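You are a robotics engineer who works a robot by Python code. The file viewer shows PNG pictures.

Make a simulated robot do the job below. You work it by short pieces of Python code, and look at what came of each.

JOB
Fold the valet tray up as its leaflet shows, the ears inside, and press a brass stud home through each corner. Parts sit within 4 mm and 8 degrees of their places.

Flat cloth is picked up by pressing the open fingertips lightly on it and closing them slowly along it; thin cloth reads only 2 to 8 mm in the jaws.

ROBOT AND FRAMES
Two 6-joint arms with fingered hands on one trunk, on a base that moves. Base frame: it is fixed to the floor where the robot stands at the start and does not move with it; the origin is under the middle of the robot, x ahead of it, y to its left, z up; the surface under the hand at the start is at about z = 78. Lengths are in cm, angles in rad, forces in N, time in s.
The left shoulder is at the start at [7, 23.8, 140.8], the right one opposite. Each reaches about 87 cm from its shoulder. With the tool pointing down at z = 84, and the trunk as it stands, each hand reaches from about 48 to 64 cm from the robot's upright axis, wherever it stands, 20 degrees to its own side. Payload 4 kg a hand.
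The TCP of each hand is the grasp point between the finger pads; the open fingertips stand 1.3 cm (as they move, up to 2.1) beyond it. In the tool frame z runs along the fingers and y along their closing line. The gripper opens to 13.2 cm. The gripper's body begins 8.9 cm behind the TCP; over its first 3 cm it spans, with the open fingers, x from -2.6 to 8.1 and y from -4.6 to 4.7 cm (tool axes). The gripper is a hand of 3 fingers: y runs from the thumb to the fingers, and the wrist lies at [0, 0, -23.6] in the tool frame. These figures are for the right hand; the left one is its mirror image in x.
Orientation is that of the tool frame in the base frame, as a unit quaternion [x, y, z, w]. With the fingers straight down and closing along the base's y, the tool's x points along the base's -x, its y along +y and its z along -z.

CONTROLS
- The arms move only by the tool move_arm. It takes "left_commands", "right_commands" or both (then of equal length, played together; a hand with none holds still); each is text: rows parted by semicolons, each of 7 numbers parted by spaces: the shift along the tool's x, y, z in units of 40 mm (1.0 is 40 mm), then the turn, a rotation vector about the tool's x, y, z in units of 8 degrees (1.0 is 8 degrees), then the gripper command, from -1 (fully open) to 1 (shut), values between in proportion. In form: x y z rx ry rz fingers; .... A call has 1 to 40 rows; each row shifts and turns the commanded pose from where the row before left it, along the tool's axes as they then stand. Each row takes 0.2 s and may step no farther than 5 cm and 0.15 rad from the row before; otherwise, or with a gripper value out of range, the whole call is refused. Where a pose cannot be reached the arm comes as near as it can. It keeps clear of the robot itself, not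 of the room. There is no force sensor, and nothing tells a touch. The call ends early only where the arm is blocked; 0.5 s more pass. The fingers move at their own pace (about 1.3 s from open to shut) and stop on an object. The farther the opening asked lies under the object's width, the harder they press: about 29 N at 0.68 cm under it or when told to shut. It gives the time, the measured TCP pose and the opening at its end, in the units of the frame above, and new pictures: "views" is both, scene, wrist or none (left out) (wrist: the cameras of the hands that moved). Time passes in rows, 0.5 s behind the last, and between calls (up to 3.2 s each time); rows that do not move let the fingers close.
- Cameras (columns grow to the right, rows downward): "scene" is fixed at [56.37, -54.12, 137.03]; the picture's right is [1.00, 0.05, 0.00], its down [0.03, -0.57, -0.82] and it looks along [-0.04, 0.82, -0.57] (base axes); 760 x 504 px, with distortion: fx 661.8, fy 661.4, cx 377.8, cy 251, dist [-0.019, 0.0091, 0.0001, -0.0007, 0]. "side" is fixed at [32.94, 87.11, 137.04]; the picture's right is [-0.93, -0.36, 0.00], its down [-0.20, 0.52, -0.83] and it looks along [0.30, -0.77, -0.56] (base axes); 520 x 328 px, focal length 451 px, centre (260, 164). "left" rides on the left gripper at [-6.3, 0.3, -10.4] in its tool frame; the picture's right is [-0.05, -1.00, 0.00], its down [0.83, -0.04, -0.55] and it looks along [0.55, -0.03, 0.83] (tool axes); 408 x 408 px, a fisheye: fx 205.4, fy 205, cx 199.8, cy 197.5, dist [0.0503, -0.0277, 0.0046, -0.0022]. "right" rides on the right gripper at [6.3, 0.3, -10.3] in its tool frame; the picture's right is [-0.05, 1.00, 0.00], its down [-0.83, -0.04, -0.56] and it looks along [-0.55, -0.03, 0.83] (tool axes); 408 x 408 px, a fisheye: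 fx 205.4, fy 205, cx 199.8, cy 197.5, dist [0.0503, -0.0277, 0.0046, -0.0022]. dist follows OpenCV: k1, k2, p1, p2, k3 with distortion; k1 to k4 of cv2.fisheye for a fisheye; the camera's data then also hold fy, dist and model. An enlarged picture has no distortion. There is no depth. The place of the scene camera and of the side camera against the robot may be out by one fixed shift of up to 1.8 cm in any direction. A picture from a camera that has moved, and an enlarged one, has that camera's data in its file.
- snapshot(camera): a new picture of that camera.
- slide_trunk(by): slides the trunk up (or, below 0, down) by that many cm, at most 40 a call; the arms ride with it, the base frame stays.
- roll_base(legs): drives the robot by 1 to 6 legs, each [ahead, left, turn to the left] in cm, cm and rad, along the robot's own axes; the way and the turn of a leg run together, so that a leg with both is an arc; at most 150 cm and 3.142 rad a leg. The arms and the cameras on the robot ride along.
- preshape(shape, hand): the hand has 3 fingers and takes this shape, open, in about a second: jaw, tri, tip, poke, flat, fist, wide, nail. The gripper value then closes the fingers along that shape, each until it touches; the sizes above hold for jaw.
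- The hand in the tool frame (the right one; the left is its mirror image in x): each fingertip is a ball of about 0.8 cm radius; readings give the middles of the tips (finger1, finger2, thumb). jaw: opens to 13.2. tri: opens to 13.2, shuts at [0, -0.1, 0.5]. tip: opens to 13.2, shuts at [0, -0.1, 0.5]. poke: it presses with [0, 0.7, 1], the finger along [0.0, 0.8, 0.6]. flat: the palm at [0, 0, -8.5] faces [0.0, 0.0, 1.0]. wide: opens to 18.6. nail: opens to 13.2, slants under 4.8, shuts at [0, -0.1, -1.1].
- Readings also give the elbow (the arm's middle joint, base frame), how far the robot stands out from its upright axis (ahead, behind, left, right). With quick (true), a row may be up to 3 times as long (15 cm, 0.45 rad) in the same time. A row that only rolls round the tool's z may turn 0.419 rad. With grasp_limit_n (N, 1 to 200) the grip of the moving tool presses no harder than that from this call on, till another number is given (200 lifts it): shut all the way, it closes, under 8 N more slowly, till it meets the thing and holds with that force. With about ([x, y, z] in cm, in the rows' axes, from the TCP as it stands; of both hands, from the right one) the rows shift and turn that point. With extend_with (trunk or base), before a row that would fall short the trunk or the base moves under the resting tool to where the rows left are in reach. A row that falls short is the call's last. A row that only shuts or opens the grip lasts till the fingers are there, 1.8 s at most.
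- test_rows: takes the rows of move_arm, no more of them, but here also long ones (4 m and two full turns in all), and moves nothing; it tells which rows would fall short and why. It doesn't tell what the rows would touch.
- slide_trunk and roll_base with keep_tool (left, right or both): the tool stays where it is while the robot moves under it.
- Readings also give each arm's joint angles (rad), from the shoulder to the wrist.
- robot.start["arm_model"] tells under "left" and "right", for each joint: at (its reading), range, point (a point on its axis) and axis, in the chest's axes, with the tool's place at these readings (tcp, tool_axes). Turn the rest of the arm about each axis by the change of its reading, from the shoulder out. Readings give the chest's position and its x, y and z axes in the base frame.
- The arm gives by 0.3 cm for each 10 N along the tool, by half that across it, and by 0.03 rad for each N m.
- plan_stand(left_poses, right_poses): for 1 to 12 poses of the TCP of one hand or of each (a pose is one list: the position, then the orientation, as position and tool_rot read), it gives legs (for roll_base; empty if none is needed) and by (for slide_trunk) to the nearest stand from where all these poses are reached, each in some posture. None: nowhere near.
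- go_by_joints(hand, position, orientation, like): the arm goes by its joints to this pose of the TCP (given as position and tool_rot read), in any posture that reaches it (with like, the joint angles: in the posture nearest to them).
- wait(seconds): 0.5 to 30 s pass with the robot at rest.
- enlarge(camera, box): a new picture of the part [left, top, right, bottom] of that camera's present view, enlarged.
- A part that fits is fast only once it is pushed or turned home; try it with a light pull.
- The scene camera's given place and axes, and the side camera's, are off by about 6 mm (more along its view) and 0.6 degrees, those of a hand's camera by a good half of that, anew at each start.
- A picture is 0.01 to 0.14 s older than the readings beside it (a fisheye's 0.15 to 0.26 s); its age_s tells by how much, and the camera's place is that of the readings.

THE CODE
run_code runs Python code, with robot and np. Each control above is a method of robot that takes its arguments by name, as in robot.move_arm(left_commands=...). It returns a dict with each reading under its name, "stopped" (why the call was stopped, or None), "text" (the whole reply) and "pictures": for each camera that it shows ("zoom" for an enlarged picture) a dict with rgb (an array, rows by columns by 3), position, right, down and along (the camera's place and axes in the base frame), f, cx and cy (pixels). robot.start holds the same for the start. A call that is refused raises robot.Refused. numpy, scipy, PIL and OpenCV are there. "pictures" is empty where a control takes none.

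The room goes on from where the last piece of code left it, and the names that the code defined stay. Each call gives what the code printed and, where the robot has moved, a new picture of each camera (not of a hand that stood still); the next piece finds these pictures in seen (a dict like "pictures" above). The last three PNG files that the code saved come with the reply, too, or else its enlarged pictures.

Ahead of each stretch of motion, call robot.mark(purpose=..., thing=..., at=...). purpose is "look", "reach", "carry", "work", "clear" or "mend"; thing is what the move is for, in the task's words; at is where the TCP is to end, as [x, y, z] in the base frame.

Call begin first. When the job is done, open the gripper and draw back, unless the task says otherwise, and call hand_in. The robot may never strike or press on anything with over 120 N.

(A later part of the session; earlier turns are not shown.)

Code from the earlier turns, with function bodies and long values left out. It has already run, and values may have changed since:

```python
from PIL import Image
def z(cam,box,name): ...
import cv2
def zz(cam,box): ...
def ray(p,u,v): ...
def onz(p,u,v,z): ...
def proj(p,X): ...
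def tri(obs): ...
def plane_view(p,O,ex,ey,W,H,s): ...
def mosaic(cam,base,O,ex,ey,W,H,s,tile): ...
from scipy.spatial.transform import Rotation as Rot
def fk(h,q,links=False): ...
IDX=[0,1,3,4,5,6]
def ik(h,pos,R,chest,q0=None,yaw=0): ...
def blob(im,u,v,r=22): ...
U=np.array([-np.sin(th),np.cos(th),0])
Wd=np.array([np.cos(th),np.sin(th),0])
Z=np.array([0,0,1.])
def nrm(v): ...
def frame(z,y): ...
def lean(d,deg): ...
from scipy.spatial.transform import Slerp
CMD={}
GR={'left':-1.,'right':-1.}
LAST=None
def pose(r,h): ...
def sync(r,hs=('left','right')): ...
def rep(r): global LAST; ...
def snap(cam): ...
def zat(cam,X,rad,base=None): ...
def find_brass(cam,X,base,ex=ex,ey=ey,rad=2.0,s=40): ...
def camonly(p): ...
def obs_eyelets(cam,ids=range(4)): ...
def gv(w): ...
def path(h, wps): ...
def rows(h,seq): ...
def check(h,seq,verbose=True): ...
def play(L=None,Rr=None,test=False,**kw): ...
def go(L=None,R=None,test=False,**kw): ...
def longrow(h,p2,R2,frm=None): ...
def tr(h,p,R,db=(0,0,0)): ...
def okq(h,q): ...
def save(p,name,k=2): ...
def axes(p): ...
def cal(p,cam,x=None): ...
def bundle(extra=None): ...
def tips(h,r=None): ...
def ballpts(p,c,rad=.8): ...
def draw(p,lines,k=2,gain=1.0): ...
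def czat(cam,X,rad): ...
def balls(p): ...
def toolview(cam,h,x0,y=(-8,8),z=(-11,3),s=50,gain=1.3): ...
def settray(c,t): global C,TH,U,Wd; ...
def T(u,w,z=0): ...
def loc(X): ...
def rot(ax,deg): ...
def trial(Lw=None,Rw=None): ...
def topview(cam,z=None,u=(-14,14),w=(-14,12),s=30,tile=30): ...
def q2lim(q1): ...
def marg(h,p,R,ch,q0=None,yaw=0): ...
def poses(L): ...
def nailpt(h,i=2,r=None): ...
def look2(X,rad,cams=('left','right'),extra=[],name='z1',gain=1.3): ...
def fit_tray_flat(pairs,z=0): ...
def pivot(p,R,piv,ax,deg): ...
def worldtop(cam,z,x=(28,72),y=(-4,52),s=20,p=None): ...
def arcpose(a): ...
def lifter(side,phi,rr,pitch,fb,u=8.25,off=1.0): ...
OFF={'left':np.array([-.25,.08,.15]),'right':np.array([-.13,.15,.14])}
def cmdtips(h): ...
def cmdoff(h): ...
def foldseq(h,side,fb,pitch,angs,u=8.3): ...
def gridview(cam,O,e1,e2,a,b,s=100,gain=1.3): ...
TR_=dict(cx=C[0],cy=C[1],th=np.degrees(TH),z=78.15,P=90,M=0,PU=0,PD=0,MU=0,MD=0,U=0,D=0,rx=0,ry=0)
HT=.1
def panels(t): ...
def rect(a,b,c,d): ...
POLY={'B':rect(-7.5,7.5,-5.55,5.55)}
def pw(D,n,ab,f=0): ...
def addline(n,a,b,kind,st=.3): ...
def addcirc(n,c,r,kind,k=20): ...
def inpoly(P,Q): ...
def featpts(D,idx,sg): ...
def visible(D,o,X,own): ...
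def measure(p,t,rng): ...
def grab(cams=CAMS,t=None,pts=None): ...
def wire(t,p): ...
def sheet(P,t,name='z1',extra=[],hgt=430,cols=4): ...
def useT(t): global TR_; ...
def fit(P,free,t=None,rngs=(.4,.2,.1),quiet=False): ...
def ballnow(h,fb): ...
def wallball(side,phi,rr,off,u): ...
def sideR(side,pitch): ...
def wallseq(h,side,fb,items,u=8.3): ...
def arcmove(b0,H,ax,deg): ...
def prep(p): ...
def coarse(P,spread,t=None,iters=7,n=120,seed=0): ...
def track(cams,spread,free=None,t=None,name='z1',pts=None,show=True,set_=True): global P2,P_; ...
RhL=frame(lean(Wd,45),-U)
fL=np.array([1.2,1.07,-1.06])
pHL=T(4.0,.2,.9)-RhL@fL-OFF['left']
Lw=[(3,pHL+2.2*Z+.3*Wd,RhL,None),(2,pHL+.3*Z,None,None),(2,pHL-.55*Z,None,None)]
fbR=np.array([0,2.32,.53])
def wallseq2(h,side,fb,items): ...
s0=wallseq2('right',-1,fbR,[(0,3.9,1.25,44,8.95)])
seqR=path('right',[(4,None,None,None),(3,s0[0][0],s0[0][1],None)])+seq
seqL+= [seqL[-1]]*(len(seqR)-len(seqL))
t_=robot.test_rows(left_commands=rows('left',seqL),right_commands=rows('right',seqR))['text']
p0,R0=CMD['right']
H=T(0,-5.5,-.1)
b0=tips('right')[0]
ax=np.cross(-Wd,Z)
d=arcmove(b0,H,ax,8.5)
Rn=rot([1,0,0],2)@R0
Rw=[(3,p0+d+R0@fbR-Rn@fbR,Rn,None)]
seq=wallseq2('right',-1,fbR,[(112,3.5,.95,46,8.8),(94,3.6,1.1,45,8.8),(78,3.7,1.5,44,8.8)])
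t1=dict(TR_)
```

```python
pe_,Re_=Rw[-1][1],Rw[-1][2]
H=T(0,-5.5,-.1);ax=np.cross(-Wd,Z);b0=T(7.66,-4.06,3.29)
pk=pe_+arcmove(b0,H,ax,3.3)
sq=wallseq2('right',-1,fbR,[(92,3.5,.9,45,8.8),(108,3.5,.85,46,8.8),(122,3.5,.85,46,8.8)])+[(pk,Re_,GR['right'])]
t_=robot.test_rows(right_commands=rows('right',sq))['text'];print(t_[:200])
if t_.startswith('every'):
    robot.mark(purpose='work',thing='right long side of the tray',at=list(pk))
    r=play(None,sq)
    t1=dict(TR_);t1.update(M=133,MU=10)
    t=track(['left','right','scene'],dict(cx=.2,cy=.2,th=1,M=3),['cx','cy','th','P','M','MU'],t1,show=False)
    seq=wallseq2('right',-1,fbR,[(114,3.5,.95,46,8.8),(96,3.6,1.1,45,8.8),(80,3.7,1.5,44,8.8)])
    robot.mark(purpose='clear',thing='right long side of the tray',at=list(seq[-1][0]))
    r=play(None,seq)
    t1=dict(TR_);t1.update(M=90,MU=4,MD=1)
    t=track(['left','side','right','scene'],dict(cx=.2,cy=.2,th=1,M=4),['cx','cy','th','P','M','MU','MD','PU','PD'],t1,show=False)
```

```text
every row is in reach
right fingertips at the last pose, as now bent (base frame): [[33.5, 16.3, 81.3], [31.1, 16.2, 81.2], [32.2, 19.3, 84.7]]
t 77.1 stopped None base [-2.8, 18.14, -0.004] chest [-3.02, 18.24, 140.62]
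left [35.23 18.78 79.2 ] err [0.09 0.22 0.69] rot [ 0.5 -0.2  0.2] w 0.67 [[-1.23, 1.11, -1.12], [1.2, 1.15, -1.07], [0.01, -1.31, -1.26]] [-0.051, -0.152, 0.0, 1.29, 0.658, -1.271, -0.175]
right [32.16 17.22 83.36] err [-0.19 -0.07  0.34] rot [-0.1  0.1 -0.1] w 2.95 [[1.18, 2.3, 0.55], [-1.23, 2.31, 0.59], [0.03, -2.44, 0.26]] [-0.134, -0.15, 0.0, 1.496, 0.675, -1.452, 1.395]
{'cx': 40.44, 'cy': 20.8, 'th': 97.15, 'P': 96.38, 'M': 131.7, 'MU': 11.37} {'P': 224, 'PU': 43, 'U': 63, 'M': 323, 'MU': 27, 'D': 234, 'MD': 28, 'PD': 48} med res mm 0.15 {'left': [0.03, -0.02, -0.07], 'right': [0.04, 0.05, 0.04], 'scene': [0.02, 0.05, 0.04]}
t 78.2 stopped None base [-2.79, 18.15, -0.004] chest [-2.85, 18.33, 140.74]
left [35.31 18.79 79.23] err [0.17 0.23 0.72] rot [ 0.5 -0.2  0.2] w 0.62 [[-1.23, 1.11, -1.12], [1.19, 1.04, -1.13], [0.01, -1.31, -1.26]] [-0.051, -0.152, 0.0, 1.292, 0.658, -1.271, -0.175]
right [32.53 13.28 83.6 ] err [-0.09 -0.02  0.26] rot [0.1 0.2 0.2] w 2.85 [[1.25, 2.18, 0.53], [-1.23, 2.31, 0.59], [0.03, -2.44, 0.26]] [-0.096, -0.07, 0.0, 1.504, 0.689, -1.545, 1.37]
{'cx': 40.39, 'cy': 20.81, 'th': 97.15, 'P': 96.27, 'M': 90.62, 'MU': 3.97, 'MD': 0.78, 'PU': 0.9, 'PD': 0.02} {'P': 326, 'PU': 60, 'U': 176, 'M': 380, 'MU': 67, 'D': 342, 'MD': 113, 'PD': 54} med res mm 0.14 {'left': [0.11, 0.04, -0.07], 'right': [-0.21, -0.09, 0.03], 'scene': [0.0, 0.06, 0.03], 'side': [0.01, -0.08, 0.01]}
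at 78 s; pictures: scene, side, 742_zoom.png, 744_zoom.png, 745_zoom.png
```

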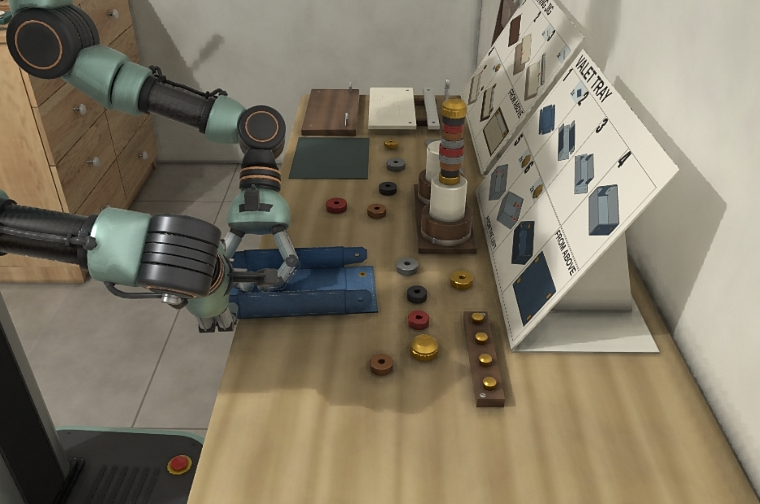

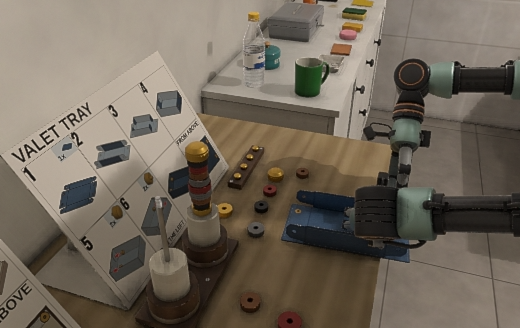

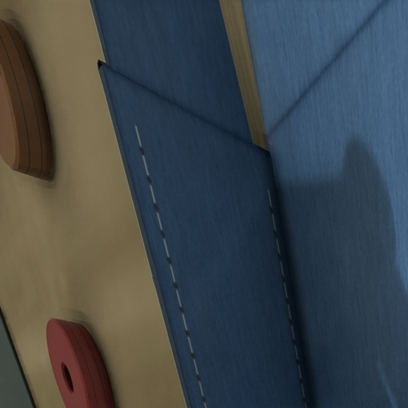

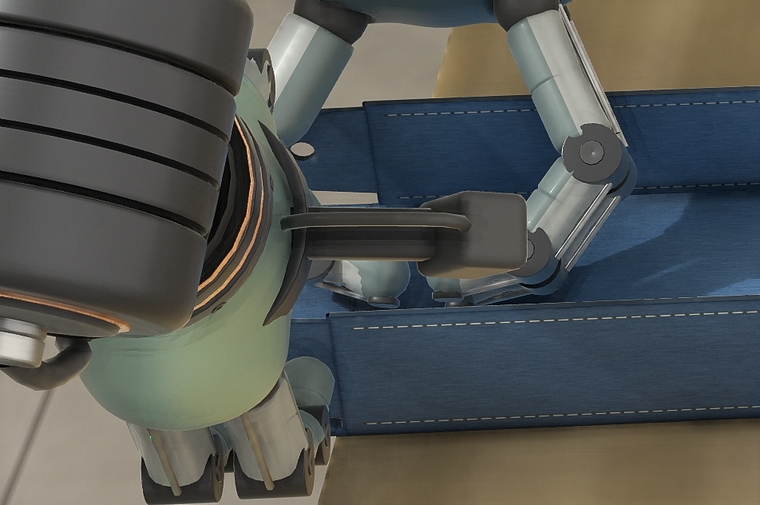

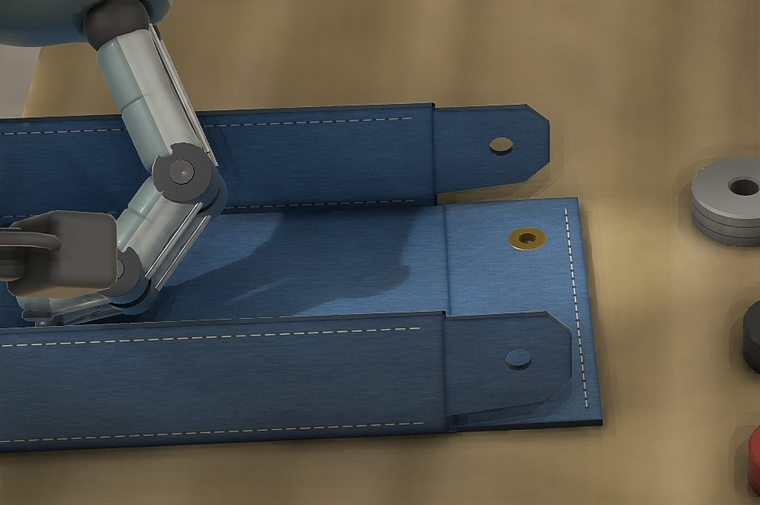

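```python
p0,R0=CMD['left'];tipc=p0+R0@fL+np.array([0,0,.45])
def leanmore(d):
    return pivot(p0,R0,tipc,np.cross(Z,Wd),d)
pa,Ra=leanmore(17);print(np.degrees(np.arccos(-Ra[2,2])))
Lw=[(4,pa,Ra,None)]
if trial(Lw):
    robot.mark(purpose='work',thing='left long side of the tray',at=list(pa))
    r=go(Lw)
    t1=dict(TR_);t1.update(P=68)
    t=track(['right','side','scene'],dict(cx=.2,cy=.3,th=1,P=12),['cx','cy','th','P','M','PD'],t1);print(loc(tips('left')))
```

```text
61.95433516268146
t 79.4 stopped None base [-2.8, 18.14, -0.004] chest [-2.87, 18.39, 140.74]
left [35.11 18.86 79.49] err [-0.04  0.34  0.53] rot [ 0.8 -0.3  0.6] w 0.62 [[-1.23, 1.11, -1.12], [1.25, 1.15, -0.96], [0.01, -1.31, -1.26]] [0.012, -0.049, 0.0, 1.056, 1.101, -1.255, -0.443]
right [32.34 13.41 83.65] err [-0.28  0.11  0.31] rot [0.  0.2 0.2] w 2.89 [[1.14, 2.33, 0.5], [-1.23, 2.31, 0.59], [0.03, -2.44, 0.26]] [-0.096, -0.072, 0.0, 1.506, 0.689, -1.545, 1.37]
{'cx': 40.39, 'cy': 20.55, 'th': 97.61, 'P': 65.84, 'M': 90.72, 'PD': 1.08} {'P': 289, 'PU': 67, 'U': 130, 'M': 394, 'MU': 94, 'PD': 76, 'D': 225, 'MD': 73} med res mm 0.14 {'right': [0.02, 0.08, -0.06], 'scene': [0.0, 0.05, 0.14], 'side': [0.02, -0.05, 0.05]}
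[[ 4.37 -0.67  2.89]
 [ 4.18  0.37  0.64]
 [ 6.7   0.23  1.8 ]]
at 79 s; pictures: scene, left, side, z1.png
```

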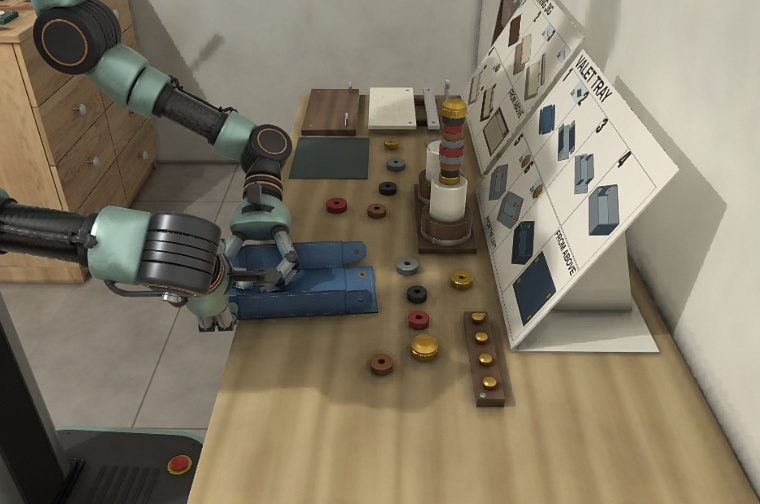

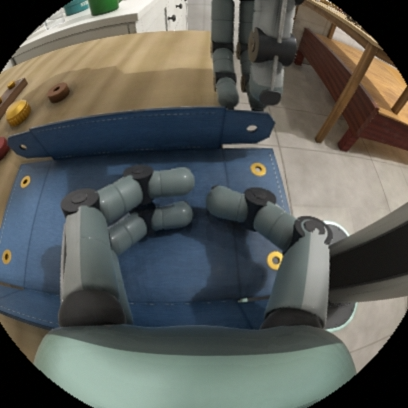

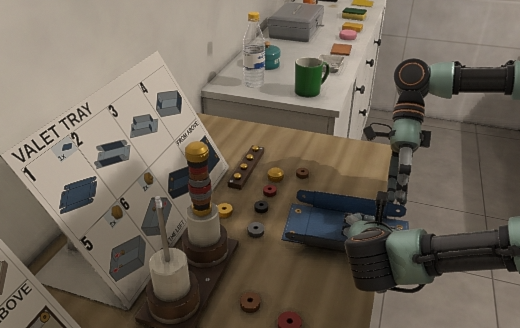

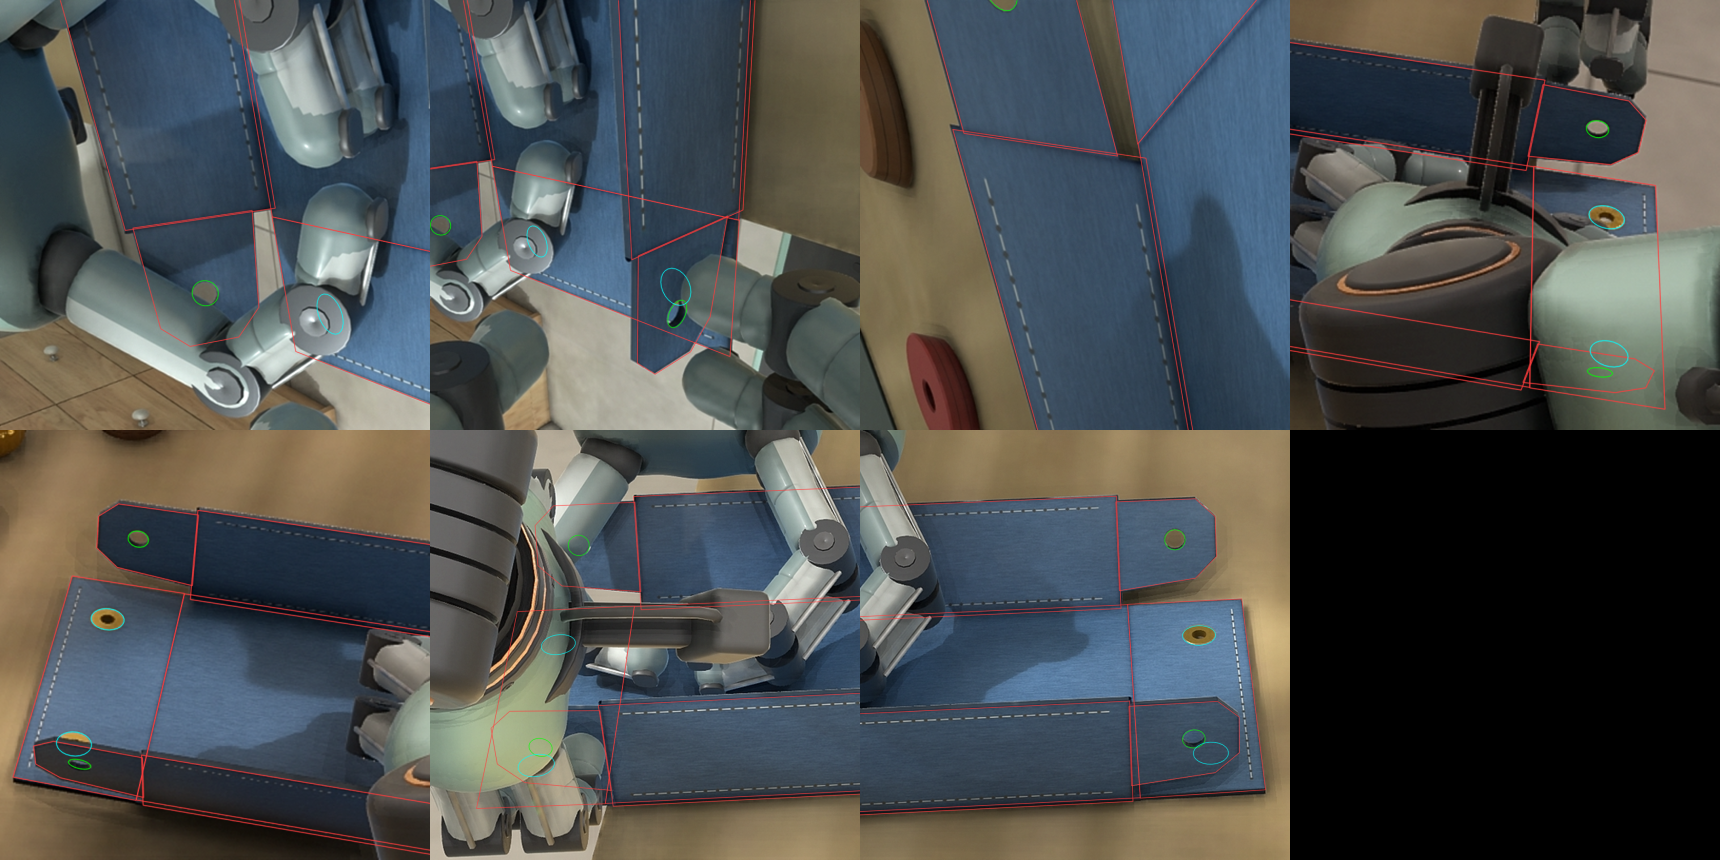

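```python
pb,Rb=leanmore(24)
if trial([(2,pb,Rb,None)]):
    r=go([(2,pb,Rb,None)])
    t1=dict(TR_);t1.update(P=54)
    t=track(['right','scene'],dict(cx=.2,cy=.3,th=1,P=6),['cx','cy','th','P','M','PD'],t1,show=False)
    robot.mark(purpose='clear',thing='left long side of the tray',at=list(p0))
    r=go([(5,p0,R0,None)])
    t1=dict(TR_);t1.update(P=92)
    t=track(['right','side','scene'],dict(cx=.2,cy=.3,th=1,P=6),['cx','cy','th','P','M','PD'],t1);print(loc(tips('left')))
```

```text
t 80.4 stopped None base [-2.8, 18.14, -0.004] chest [-2.88, 18.36, 140.73]
left [35.07 18.75 79.51] err [-0.07  0.2   0.36] rot [ 1.1 -0.1  0.3] w 0.7 [[-1.23, 1.11, -1.12], [1.25, 1.22, -1.03], [0.01, -1.31, -1.26]] [0.07, -0.024, 0.0, 0.894, 1.267, -1.281, -0.592]
right [32.34 13.39 83.65] err [-0.28  0.09  0.31] rot [0.  0.2 0.2] w 2.89 [[1.14, 2.33, 0.5], [-1.23, 2.31, 0.59], [0.03, -2.44, 0.26]] [-0.096, -0.072, 0.0, 1.506, 0.689, -1.545, 1.37]
{'cx': 40.39, 'cy': 20.26, 'th': 97.89, 'P': 54.34, 'M': 91.36, 'PD': -1.58} {'P': 210, 'PU': 47, 'U': 87, 'M': 265, 'MU': 39, 'PD': 79, 'D': 126, 'MD': 25} med res mm 0.11 {'right': [0.02, 0.13, -0.26], 'scene': [-0.01, 0.04, 0.09]}
t 82.0 stopped None base [-2.79, 18.14, -0.004] chest [-2.83, 18.15, 140.61]
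left [35.05 18.44 79.11] err [-0.09 -0.12  0.6 ] rot [ 0.4 -0.2  0.5] w 0.7 [[-1.23, 1.11, -1.12], [1.25, 1.2, -1.07], [0.01, -1.31, -1.26]] [-0.054, -0.157, 0.0, 1.293, 0.656, -1.267, -0.173]
right [32.36 13.32 83.64] err [-0.26  0.02  0.3 ] rot [0.1 0.1 0.3] w 2.89 [[1.14, 2.33, 0.5], [-1.23, 2.31, 0.59], [0.03, -2.44, 0.26]] [-0.096, -0.072, 0.0, 1.506, 0.689, -1.545, 1.37]
{'cx': 40.39, 'cy': 20.5, 'th': 97.74, 'P': 65.34, 'M': 90.88, 'PD': 0.15} {'P': 379, 'PU': 101, 'M': 353, 'U': 123, 'MU': 39, 'PD': 82, 'D': 221, 'MD': 74} med res mm 0.15 {'right': [0.01, 0.04, 0.09], 'scene': [0.01, 0.05, 0.13], 'side': [0.01, -0.08, 0.05]}
[[ 4.47 -1.51  2.53]
 [ 4.23  0.21  0.75]
 [ 6.8  -0.33  1.75]]
at 82 s; pictures: scene, left, side, z1.png
```

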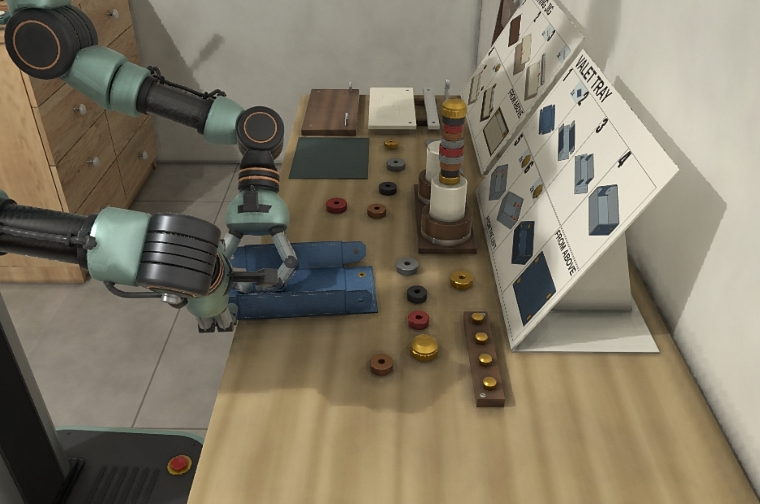

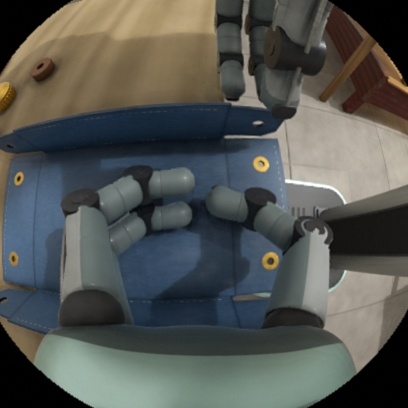

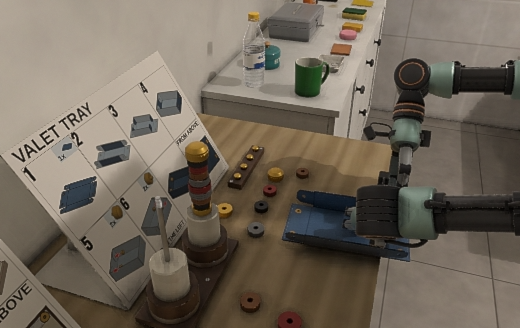

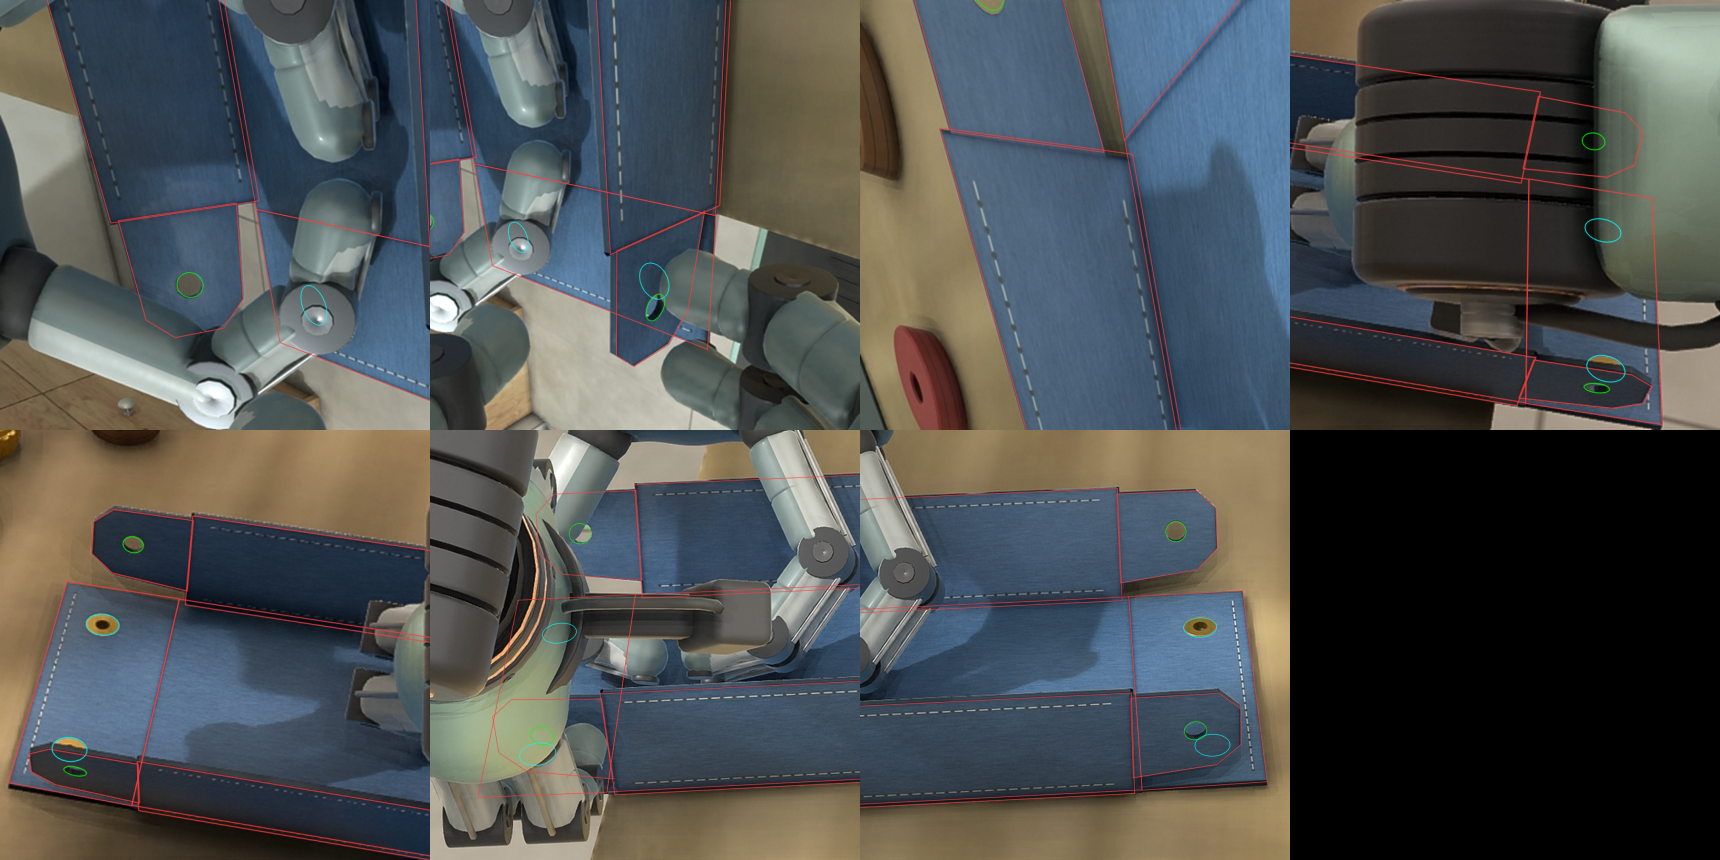

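```python
def seg(a,b,ra,rb,n,tag): return [(np.array(a)+(np.array(b)-np.array(a))*s,ra+(rb-ra)*s,tag) for s in np.linspace(0,1,n)]
def digit(kind,x,yb,nail=False):
    yb=abs(yb);S=[]
    if kind=='f':
        ys=[.8,1.5,4.8,7.4];K=[np.interp(yb,ys,[4.25,4.6,5.8,6.9]),np.interp(yb,ys,[-3.9,-4.0,-4.8,-5.3])];D=[np.interp(yb,ys,[2.6,3.2,5.75,7.6]),np.interp(yb,ys,[-.7,-.8,-1.45,-1.65])];B=[yb,.5];r=.76;sg=1
        if nail: B=[yb,-1.08];D=[yb+2.05,-1.7];K=[yb+3.0,-4.8]
        d=nrm(np.array(B)-D);b=np.array([d[1],-d[0]]);N=[np.array(B)+.8*d+.58*b,np.array(B)-.05*d+.82*b];Bv=np.array(B)
    else:
        ys=[1.0,4.93,7.5];K=[np.interp(yb,ys,[4.2,6.1,7.2]),np.interp(yb,ys,[-4.1,-4.9,-5.5])];D=[np.interp(yb,ys,[2.05,5.25,7.5]),np.interp(yb,ys,[-1.3,-1.65,-1.7])];B=[yb,.32];r=.87;sg=-1
        if nail: B=[yb,-1.2];D=[yb+1.9,-1.7];K=[yb+3.1,-4.8]
        d=nrm(np.array(B)-D);b=np.array([d[1],-d[0]]);N=[np.array(B)+.85*d+.75*b,np.array(B)+.05*d+.95*b];Bv=np.array(B)+.2*d
    P=lambda v:[x,sg*v[0],v[1]];tg=('T' if kind=='t' else 'f%+d'%np.sign(x))
    S+=[(np.array(P(Bv)),r,tg+'ball')]+seg(P(Bv),P(D),r,r+.1,5,tg+'dist')[1:]+seg(P(D),P(K),r+.12,r+.15,6,tg+'mid')+seg(P(K),P([3,-9.1]),r+.18,r+.18,8,tg+'prox')
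    for n_ in N:
        for dx in(-.36,0,.36): S.append((np.array(P(n_))+[dx,0,0],.12,tg+'nail'))
    return S
def handmodel(h,w,nail=False,yf=None):
    yb=w/2+(.72 if not nail else .82);yf=yf or (yb,yb)
    S=digit('f',1.2,yf[0],nail)+digit('f',-1.2,yf[1],nail)+digit('t',0,yb+.06,nail)
    for y in(-2.1,0,2.1):
        for z in(-11.3,-13): S.append((np.array([0,y,z]),2.6,'palm'))
    S+=seg([0,0,-15],[0,0,-19],3.9,3.9,3,'wrist')+[(np.array([0,0,-23.6]),6.0,'wrist')]
    m=1 if h=='right' else -1
    S+=[(np.array([m*7.0,.3,-11.2]),1.9,'cam')]+seg([m*3,0,-13],[m*6.5,0,-12.5],1,1,3,'cam')
    return np.array([s[0] for s in S]),np.array([s[1] for s in S]),np.array([s[2] for s in S])
def polydist(Pn,Q):
    d=np.full(len(Q),1e9);ins=np.ones(len(Q),bool)
    for i in range(len(Pn)):
        a=Pn[i];e=Pn[(i+1)%len(Pn)]-a;s=np.clip((Q-a)@e/(e@e),0,1);d=np.minimum(d,np.linalg.norm(Q-a-np.outer(s,e),axis=1));ins&=(e[0]*(Q[:,1]-a[1])-e[1]*(Q[:,0]-a[0]))>=0
    return np.where(ins,0,d)
def clear(H,p,R,t,skip=()):
    X=H[0]@R.T+p;D=panels(t);out={}
    for n,(o,e1,e2,nn) in D.items():
        Y=X-o;d=np.hypot(polydist(POLY[n],np.stack([Y@e1,Y@e2],1)),np.maximum(abs(Y@nn)-HT,0))-H[1]
        for s_ in skip:
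            if s_[0]==n: d=np.where([tg.startswith(s_[1]) for tg in H[2]],9,d)
        k=np.argmin(d);out[n]=(round(float(d[k]),2),str(H[2][k]))
    d=np.where(X[:,0]>34.1-.046*X[:,1]-H[1],X[:,2]-78.05-H[1],9);k=np.argmin(d);out['table']=(round(float(d[k]),2),str(H[2][k]))
    return out
def hh(H1,P1,H2,P2):
    A=H1[0]@P1[1].T+P1[0];B=H2[0]@P2[1].T+P2[0];d=np.linalg.norm(A[:,None]-B[None],axis=2)-H1[1][:,None]-H2[1][None];i,j=np.unravel_index(np.argmin(d),d.shape)
    return round(float(d[i,j]),2),str(H1[2][i]),str(H2[2][j])
def near(o,lim=.6): return {k:v for k,v in o.items() if v[0]<lim}
HL=handmodel('left',.6,True);HR=handmodel('right',2.9)
print(near(clear(HL,*pose(LAST,'left'),TR_),1.2),near(clear(HR,*pose(LAST,'right'),TR_),1.2))
ims=[]
for c,X in[('side',tips('left')[0]),('scene',tips('left')[0]),('left',tips('right')[2]),('right',tips('left')[2])]:
    p=czat(c,X+3*Z,9);L=[]
    for h,H in(('left',HL),('right',HR)):
        pp,R=pose(LAST,h)
        for cc,r_,tg in zip(*H):
            Y=pp+R@cc
            if (Y-p['position'])@p['along']>r_+2 and ('nail' not in tg): L.append((ballpts(p,Y,r_),(255,255,0)))
    im=draw(p,L);m=min(im.shape[:2]);ims.append(cv2.resize(im[(im.shape[0]-m)//2:(im.shape[0]+m)//2,(im.shape[1]-m)//2:(im.shape[1]+m)//2],(700,700)))
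Image.fromarray(np.vstack([np.hstack(ims[:2]),np.hstack(ims[2:])])).save('z1.png')
```

```text
{'B': (-0.12, 'f+1nail'), 'U': (0.88, 'Tnail'), 'table': (0.06, 'f+1nail')} {'M': (0.77, 'f+1nail'), 'MU': (0.77, 'f+1nail')}
at 82 s; pictures: z1.png
```

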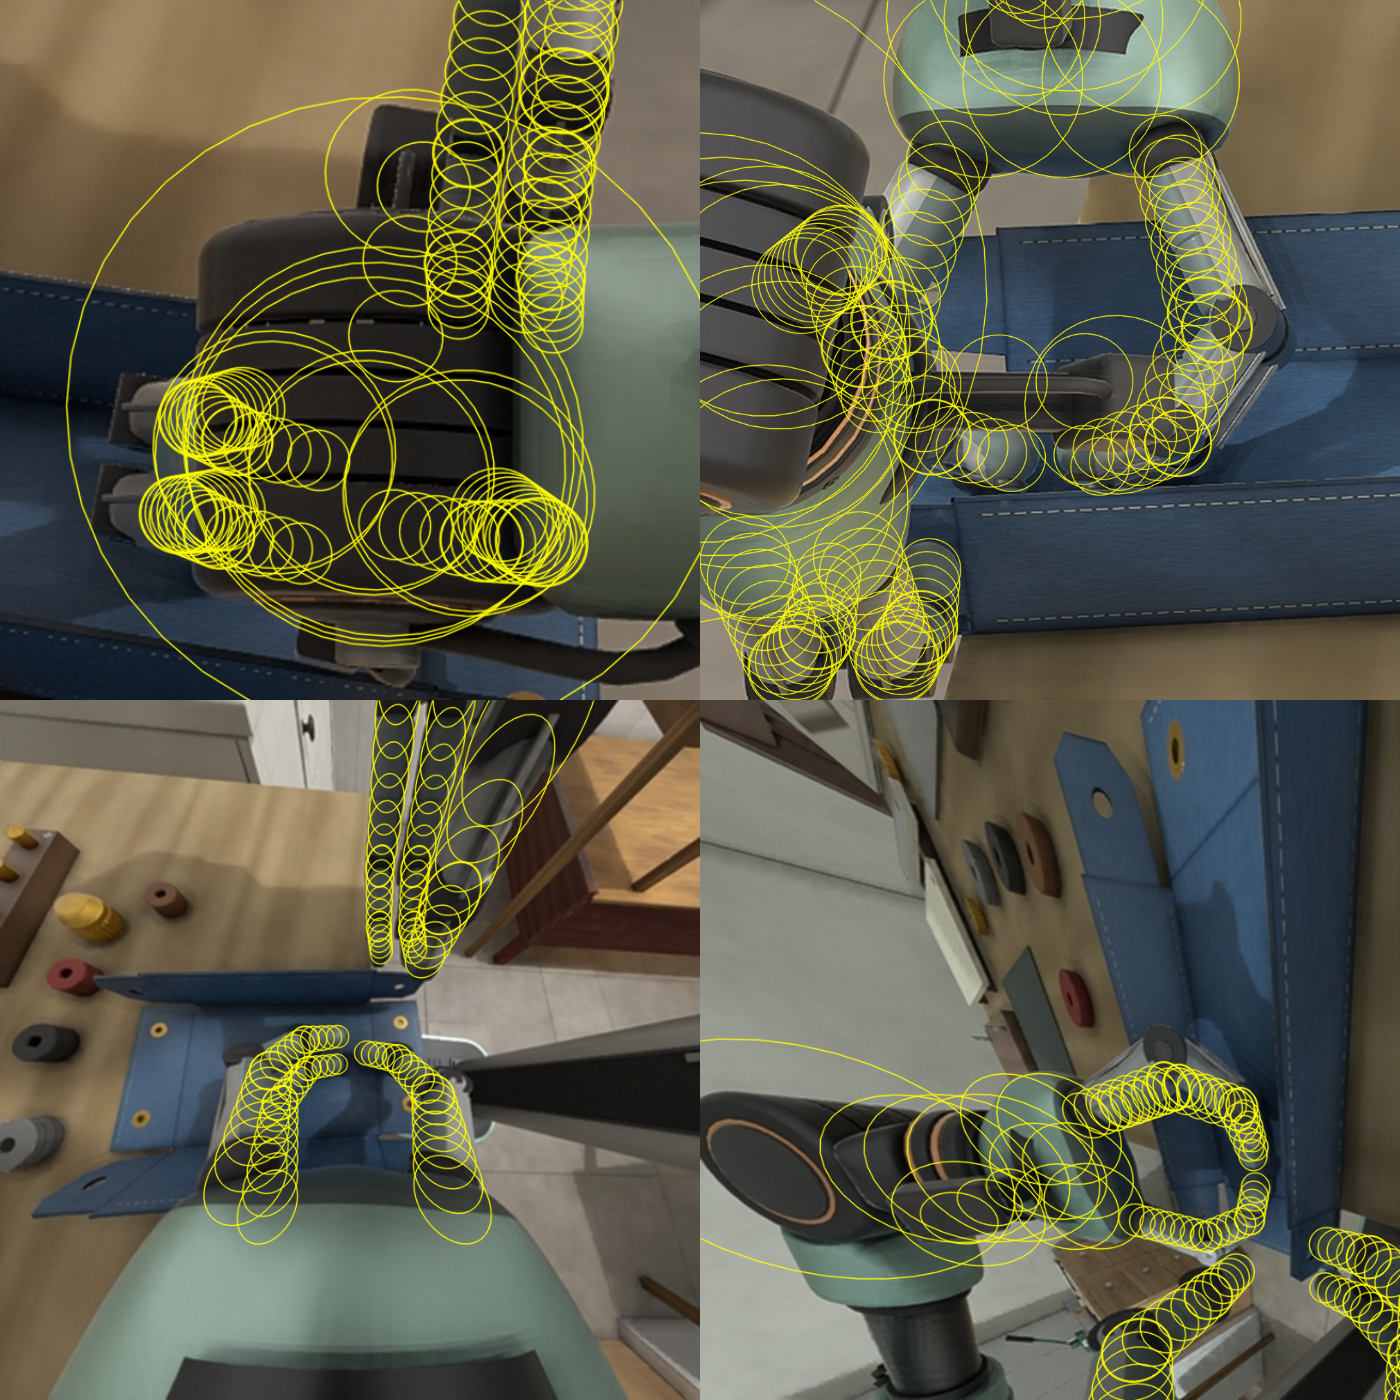

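```python
def oriA(az,ln,yaz):
    # wrist azimuth, lean from vertical; tool y as near as possible to a horizontal azimuth yaz, or rolled
    a=np.radians(az);d=np.array([np.cos(a),np.sin(a),0]);R=frame(lean(d,ln),d)   # roll 0: fingers low, on the wrist's side
    return R@Rot.from_euler('z',yaz,degrees=True).as_matrix()
def earpose(H,R,tag,ear,beta,t,rr=2.6,zc=3.0,pen=.08):
    tt=dict(t);tt[ear]=beta;o,e1,e2,nn=panels(tt)[ear]
    b=H[0][list(H[2]).index(tag+'ball')];k=np.array([g.startswith(tag+'ball') or g.startswith(tag+'nail') for g in H[2]])
    lead=((H[0][k]-b)@R.T@nn+H[1][k]).max()
    return o+rr*e1+zc*e2-(lead+HT-pen)*nn-R@b,tt
def evalear(h,H,Rs,tag,ear,t,other,betas=(0,30,60,90,110,128),rr=2.6,zc=3.0,ch=None,verbose=False):
    worst=9;ch=LAST['chest position'] if ch is None else ch;q=None;im=9
    for b in betas:
        R=Rs(b);p,tt=earpose(H,R,tag,ear,b,t,rr,zc)
        c=clear(H,p,R,tt,skip=[(ear,tag+'ball'),(ear,tag+'nail')]);c[ear]=(c[ear][0]+.3,c[ear][1]);m=min(v[0] for v in c.values());o=hh(H,(p,R),*other)
        worst=min(worst,m,o[0]-.8)
        if verbose or b in(betas[0],betas[-1]) and worst>0:
            mg,q=marg(h,p,R,ch,q);im=min(im,mg)
        if verbose: print(b,near(c,.8),o,round(mg,2),q[IDX].round(2))
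    return worst,im
OFF['left']=cmdoff('left')[0];OFF['right']=cmdoff('right')[0]
RhL=frame(lean(np.array([0,1.,0]),45),-U);fL=np.array([1.2,1.1,-1.07])
pHL=T(0,.6,.9)-RhL@fL;print(marg('left',pHL,RhL,LAST['chest position']))
other=(HL,(pHL,RhL))
def slerpR(R0,R1,s): return Slerp([0,1],Rot.from_matrix([R0,R1]))(np.clip(s,0,1)).as_matrix()
Rnow=CMD['right'][1]
HR=handmodel('right',3.0)
for ear,tags,azs,rolls in[('MU',['f+1','T'],(-90,-110,-130),range(-180,180,20)),('MD',['f-1','T'],(-70,-90),range(-180,180,20))]:
    res=[]
    for tag in tags:
      for az in azs:
        for ln in(50,58):
          for ro in rolls:
            R1=oriA(az,ln,ro)
            w_,im=evalear('right',HR,lambda b:R1,tag,ear,TR_,other,betas=(0,60,100,128),zc=3.1)
            if w_>-.3: res.append((round(min(w_,1),2),round(im,2),tag,az,ln,ro))
    print(ear,sorted([r for r in res if 0<r[1]<9],reverse=True)[:12])
```

```text
(np.float64(0.04494643801960105), array([ 0.12112388, -0.11605356,  0.        ,  1.09987369,  0.70347728,
       -1.29191484, -0.11537845]))
MU [(0.45, np.float64(0.06), 'f+1', -110, 58, 60), (0.36, np.float64(0.05), 'f+1', -110, 58, 40), (0.14, np.float64(0.01), 'T', -110, 50, -140), (0.13, np.float64(0.07), 'T', -110, 58, -140), (0.03, np.float64(0.03), 'f+1', -90, 50, 60), (0.01, np.float64(0.09), 'f+1', -90, 58, 60), (-0.05, np.float64(0.15), 'f+1', -110, 58, 20), (-0.05, np.float64(0.08), 'f+1', -110, 50, 20), (-0.07, np.float64(0.14), 'f+1', -110, 58, 80), (-0.12, np.float64(0.03), 'T', -130, 58, 160), (-0.21, np.float64(0.12), 'T', -130, 58, -100), (-0.23, np.float64(0.16), 'T', -110, 58, -160)]
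MD []
at 82 s; pictures: scene, side
```

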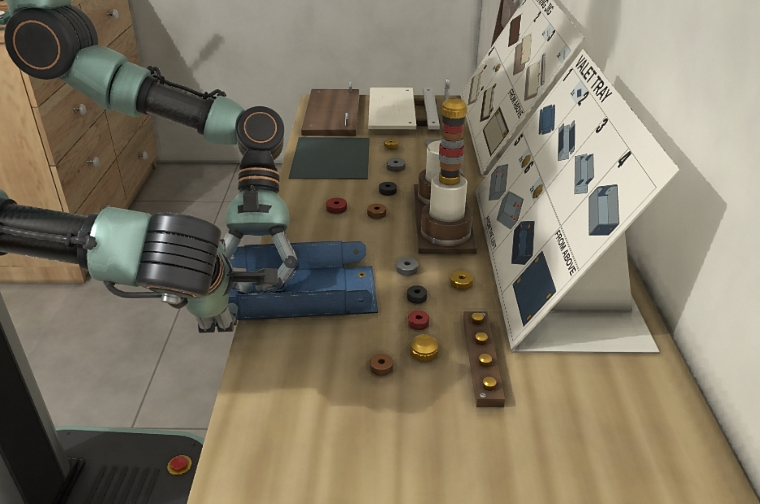

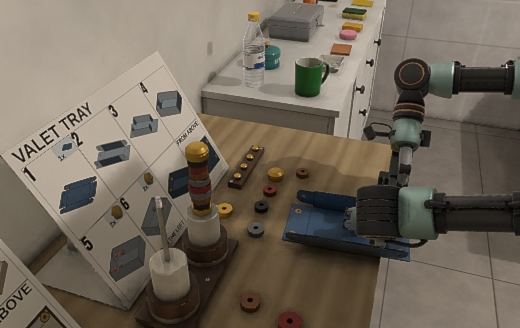

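```python
print(evalear('right',HR,lambda b:oriA(-110,58,50),'f+1','MU',TR_,other,zc=3.0,verbose=True))
for dz in(0,-8):
  ch=np.array(LAST['chest position'])+[0,0,dz];res=[]
  for op in(3,5):
    H=handmodel('right',op)
    for az in(-70,-85,-100):
      for ln in(48,56):
        for ro in(-80,-65,-50,-35):
            R1=oriA(az,ln,ro)
            w_,im=evalear('right',H,lambda b:R1,'f-1','MD',TR_,other,betas=(0,60,100,128),zc=3.1,ch=ch)
            res.append((round(min(w_,1),2),round(float(im),2),op,az,ln,ro))
  print(dz,sorted(res,reverse=True)[:14], marg('left',pHL,RhL,ch)[0])
```

```text
0 {'MU': (0.48, 'f-1ball')} (5.8, 'Tnail', 'Tmid') 0.16 [-0.31 -0.    1.54  1.1  -1.11  2.32]
30 {} (4.8, 'Tnail', 'Tmid') 0.12 [-0.32 -0.04  1.55  1.06 -1.1   2.32]
60 {} (3.48, 'Tnail', 'Tmid') 0.08 [-0.3  -0.08  1.53  1.02 -1.1   2.32]
90 {'MU': (0.69, 'f+1dist')} (2.65, 'Tball', 'Tmid') 0.06 [-0.27 -0.11  1.5   0.99 -1.1   2.33]
110 {'MU': (0.55, 'f+1dist')} (2.31, 'f+1nail', 'Tmid') 0.05 [-0.24 -0.11  1.48  0.99 -1.1   2.33]
128 {'M': (0.71, 'f+1mid'), 'MU': (0.41, 'f+1dist')} (1.83, 'f-1nail', 'Tmid') 0.05 [-0.22 -0.11  1.45  0.99 -1.1   2.34]
(0.41, np.float64(0.05134583622014911))
0 [(0.2, -0.25, 5, -70, 56, -80), (0.06, -0.11, 5, -70, 48, -65), (0.01, -0.24, 5, -70, 56, -65), (0.01, -0.32, 3, -70, 56, -50), (0.0, -0.11, 5, -70, 48, -80), (-0.02, -0.3, 3, -70, 56, -65), (-0.11, -0.3, 3, -70, 56, -80), (-0.21, -0.12, 5, -70, 48, -50), (-0.24, -0.25, 5, -70, 56, -50), (-0.35, -0.34, 3, -70, 56, -35), (-0.4, 9.0, 3, -70, 48, -80), (-0.43, -0.17, 3, -70, 48, -65), (-0.48, -0.19, 3, -70, 48, -50), (-0.53, -0.15, 5, -70, 48, -35)] 0.04494643801960105
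-8 [(0.2, 0.1, 5, -70, 56, -80), (0.06, 0.02, 5, -70, 48, -65), (0.01, 0.09, 5, -70, 56, -65), (0.01, -0.18, 3, -70, 56, -50), (0.0, 0.15, 5, -70, 48, -80), (-0.02, 0.06, 3, -70, 56, -65), (-0.11, 0.09, 3, -70, 56, -80), (-0.21, 0.14, 5, -70, 48, -50), (-0.24, 0.2, 5, -70, 56, -50), (-0.35, -0.03, 3, -70, 56, -35), (-0.4, 9.0, 3, -70, 48, -80), (-0.43, 0.16, 3, -70, 48, -65), (-0.48, 0.16, 3, -70, 48, -50), (-0.53, 0.14, 5, -70, 56, -35)] 0.01313896324405997
at 82 s; pictures: none, as the robot has not moved
```

```python
ch=np.array(LAST['chest position'])+[0,0,-8]
H5=handmodel('right',5)
print(evalear('right',H5,lambda b:oriA(-70,56,-80),'f-1','MD',TR_,other,zc=3.1,ch=ch,verbose=True))
res=[]
for op in(5,7):
    H=handmodel('right',op)
    for az in(-50,-60,-70):
      for ln in(54,62):
        for ro in(-75,-60,-45,-30):
            R1=oriA(az,ln,ro)
            w_,im=evalear('right',H,lambda b:R1,'f-1','MD',TR_,other,betas=(0,60,100,128),zc=3.2,ch=ch-[0,0,3])
            res.append((round(min(w_,1),2),round(float(im),2),op,az,ln,ro))
print(sorted(res,reverse=True)[:14])
```

```text
0 {'M': (0.51, 'Tnail'), 'MD': (0.6599999999999999, 'f+1ball')} (4.4, 'Tnail', 'f-1mid') 0.21 [ 0.66 -0.04  0.58  0.88 -1.63 -0.28]
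30 {'M': (-0.03, 'Tball'), 'MD': (0.75, 'f+1ball')} (3.11, 'Tnail', 'f-1mid') 0.19 [ 0.67 -0.06  0.56  0.87 -1.61 -0.27]
60 {'M': (0.72, 'Tdist'), 'MD': (0.72, 'f-1dist')} (1.71, 'Tnail', 'f-1mid') 0.16 [ 0.61 -0.09  0.66  0.85 -1.63 -0.22]
90 {'MD': (0.59, 'f-1dist')} (1.14, 'Tnail', 'f-1dist') 0.12 [ 0.53 -0.1   0.78  0.84 -1.65 -0.19]
110 {'MD': (0.45999999999999996, 'f-1dist')} (1.12, 'Tnail', 'f-1ball') 0.11 [ 0.49 -0.1   0.86  0.84 -1.67 -0.17]
128 {'M': (0.2, 'f-1mid'), 'MD': (0.32, 'f-1dist')} (1.3, 'Tball', 'f-1ball') 0.1 [ 0.45 -0.1   0.92  0.84 -1.69 -0.15]
(-0.03, np.float64(0.09690266251433895))
[(0.47, -0.27, 5, -50, 62, -75), (0.43, -0.12, 5, -50, 54, -60), (0.43, -0.27, 5, -50, 62, -60), (0.41, -0.13, 7, -50, 54, -75), (0.41, -0.22, 7, -50, 62, -75), (0.4, -0.12, 5, -50, 54, -75), (0.39, 0.1, 5, -60, 54, -75), (0.39, -0.1, 5, -60, 62, -75), (0.38, -0.13, 7, -50, 54, -60), (0.38, -0.13, 5, -50, 54, -45), (0.38, -0.21, 7, -50, 62, -60), (0.38, -0.29, 5, -50, 62, -45), (0.35, 0.09, 5, -60, 54, -60), (0.35, -0.1, 5, -60, 62, -60)]
at 82 s; pictures: none, as the robot has not moved
```

```python
RhL=frame(lean(np.array([0,1.,0]),48),-U);pHL=T(0,.6,.9)-RhL@fL;other=(HL,(pHL,RhL))
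RMU=oriA(-110,58,50)
def earseq(h,H,R,tag,ear,betas,zc=3.0,t=None,pen=.08):
    t=t or TR_;return [(earpose(H,R,tag,ear,b,t,np.interp(b,[0,128],[2.9,2.45]),zc,pen)[0]-OFF[h],R,GR[h]) for b in betas]
def scan(h,H,seq,t=None,other=None,lim=.35):
    t=t or TR_
    for i,(p,R,g) in enumerate(seq):
        c=near(clear(H,p+OFF[h],R,t),lim);o=hh(H,(p+OFF[h],R),*other) if other else (9,)
        if c or o[0]<1: print(h,i,c,o)
pL=CMD['left'][0]
Lw=[(2,pL+1.3*Z,None,None),(4,pHL-OFF['left']+.8*Z,RhL,None),(3,pHL-OFF['left']-.55*Z,None,None)]
s0=earseq('right',HR,RMU,'f+1','MU',[-14])[0]
Rw=[(9,s0[0],RMU,None)]
scan('right',HR,path('right',Rw))
if trial(Lw,Rw):
    robot.mark(purpose='reach',thing='near right ear',at=list(s0[0]))
    r=go(Lw,Rw)
    t=track(['left','side','scene'],dict(cx=.3,cy=.3,th=1,P=2),['cx','cy','th','P','M','MU','MD'],show=False);print(loc(tips('left')),loc(tips('right')))
```

```text
right 2 {'MU': (0.33, 'f-1nail')} (9,)
right 3 {'MU': (0.11, 'f-1nail')} (9,)
right 4 {'MU': (0.04, 'f-1nail')} (9,)
right 5 {'MU': (-0.12, 'f-1nail')} (9,)
right 6 {'MU': (-0.12, 'f-1nail')} (9,)
right 7 {'MU': (-0.12, 'f-1nail')} (9,)
right 8 {'MU': (-0.01, 'f-1nail')} (9,)
t 84.5 stopped None base [-2.8, 18.14, -0.004] chest [-2.8, 18.17, 140.62]
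left [39.61 19.48 79.25] err [0.05 0.09 0.55] rot [0.2 0.1 0.2] w 0.65 [[-1.23, 1.11, -1.12], [1.29, 0.86, -1.23], [0.01, -1.31, -1.26]] [0.136, -0.099, 0.0, 1.052, 0.777, -1.278, -0.161]
right [32.73 12.54 83.54] err [-0.12  0.05  0.31] rot [ 0.1  0.2 -0.2] w 2.89 [[1.14, 2.33, 0.5], [-1.23, 2.31, 0.59], [0.03, -2.44, 0.26]] [-0.307, 0.017, 0.0, 1.541, 1.119, -1.108, 2.323]
{'cx': 40.34, 'cy': 20.65, 'th': 97.59, 'P': 66.25, 'M': 90.41, 'MU': 6.53, 'MD': 0.8} {'P': 154, 'PU': 102, 'U': 111, 'M': 279, 'MU': 81, 'PD': 112, 'D': 327, 'MD': 116} med res mm 0.14 {'left': [-0.0, -0.11, -0.15], 'scene': [0.0, 0.01, 0.05], 'side': [0.02, -0.05, -0.02]}
[[-0.34 -1.14  2.58]
 [-0.09  0.66  0.82]
 [ 2.06 -0.04  1.93]] [[ 9.94 -7.27  3.02]
 [10.78 -5.65  4.53]
 [ 6.45 -6.99  6.46]]
at 84 s; pictures: scene, right, left, side, 803_zoom.png, 805_zoom.png, 806_zoom.png
```

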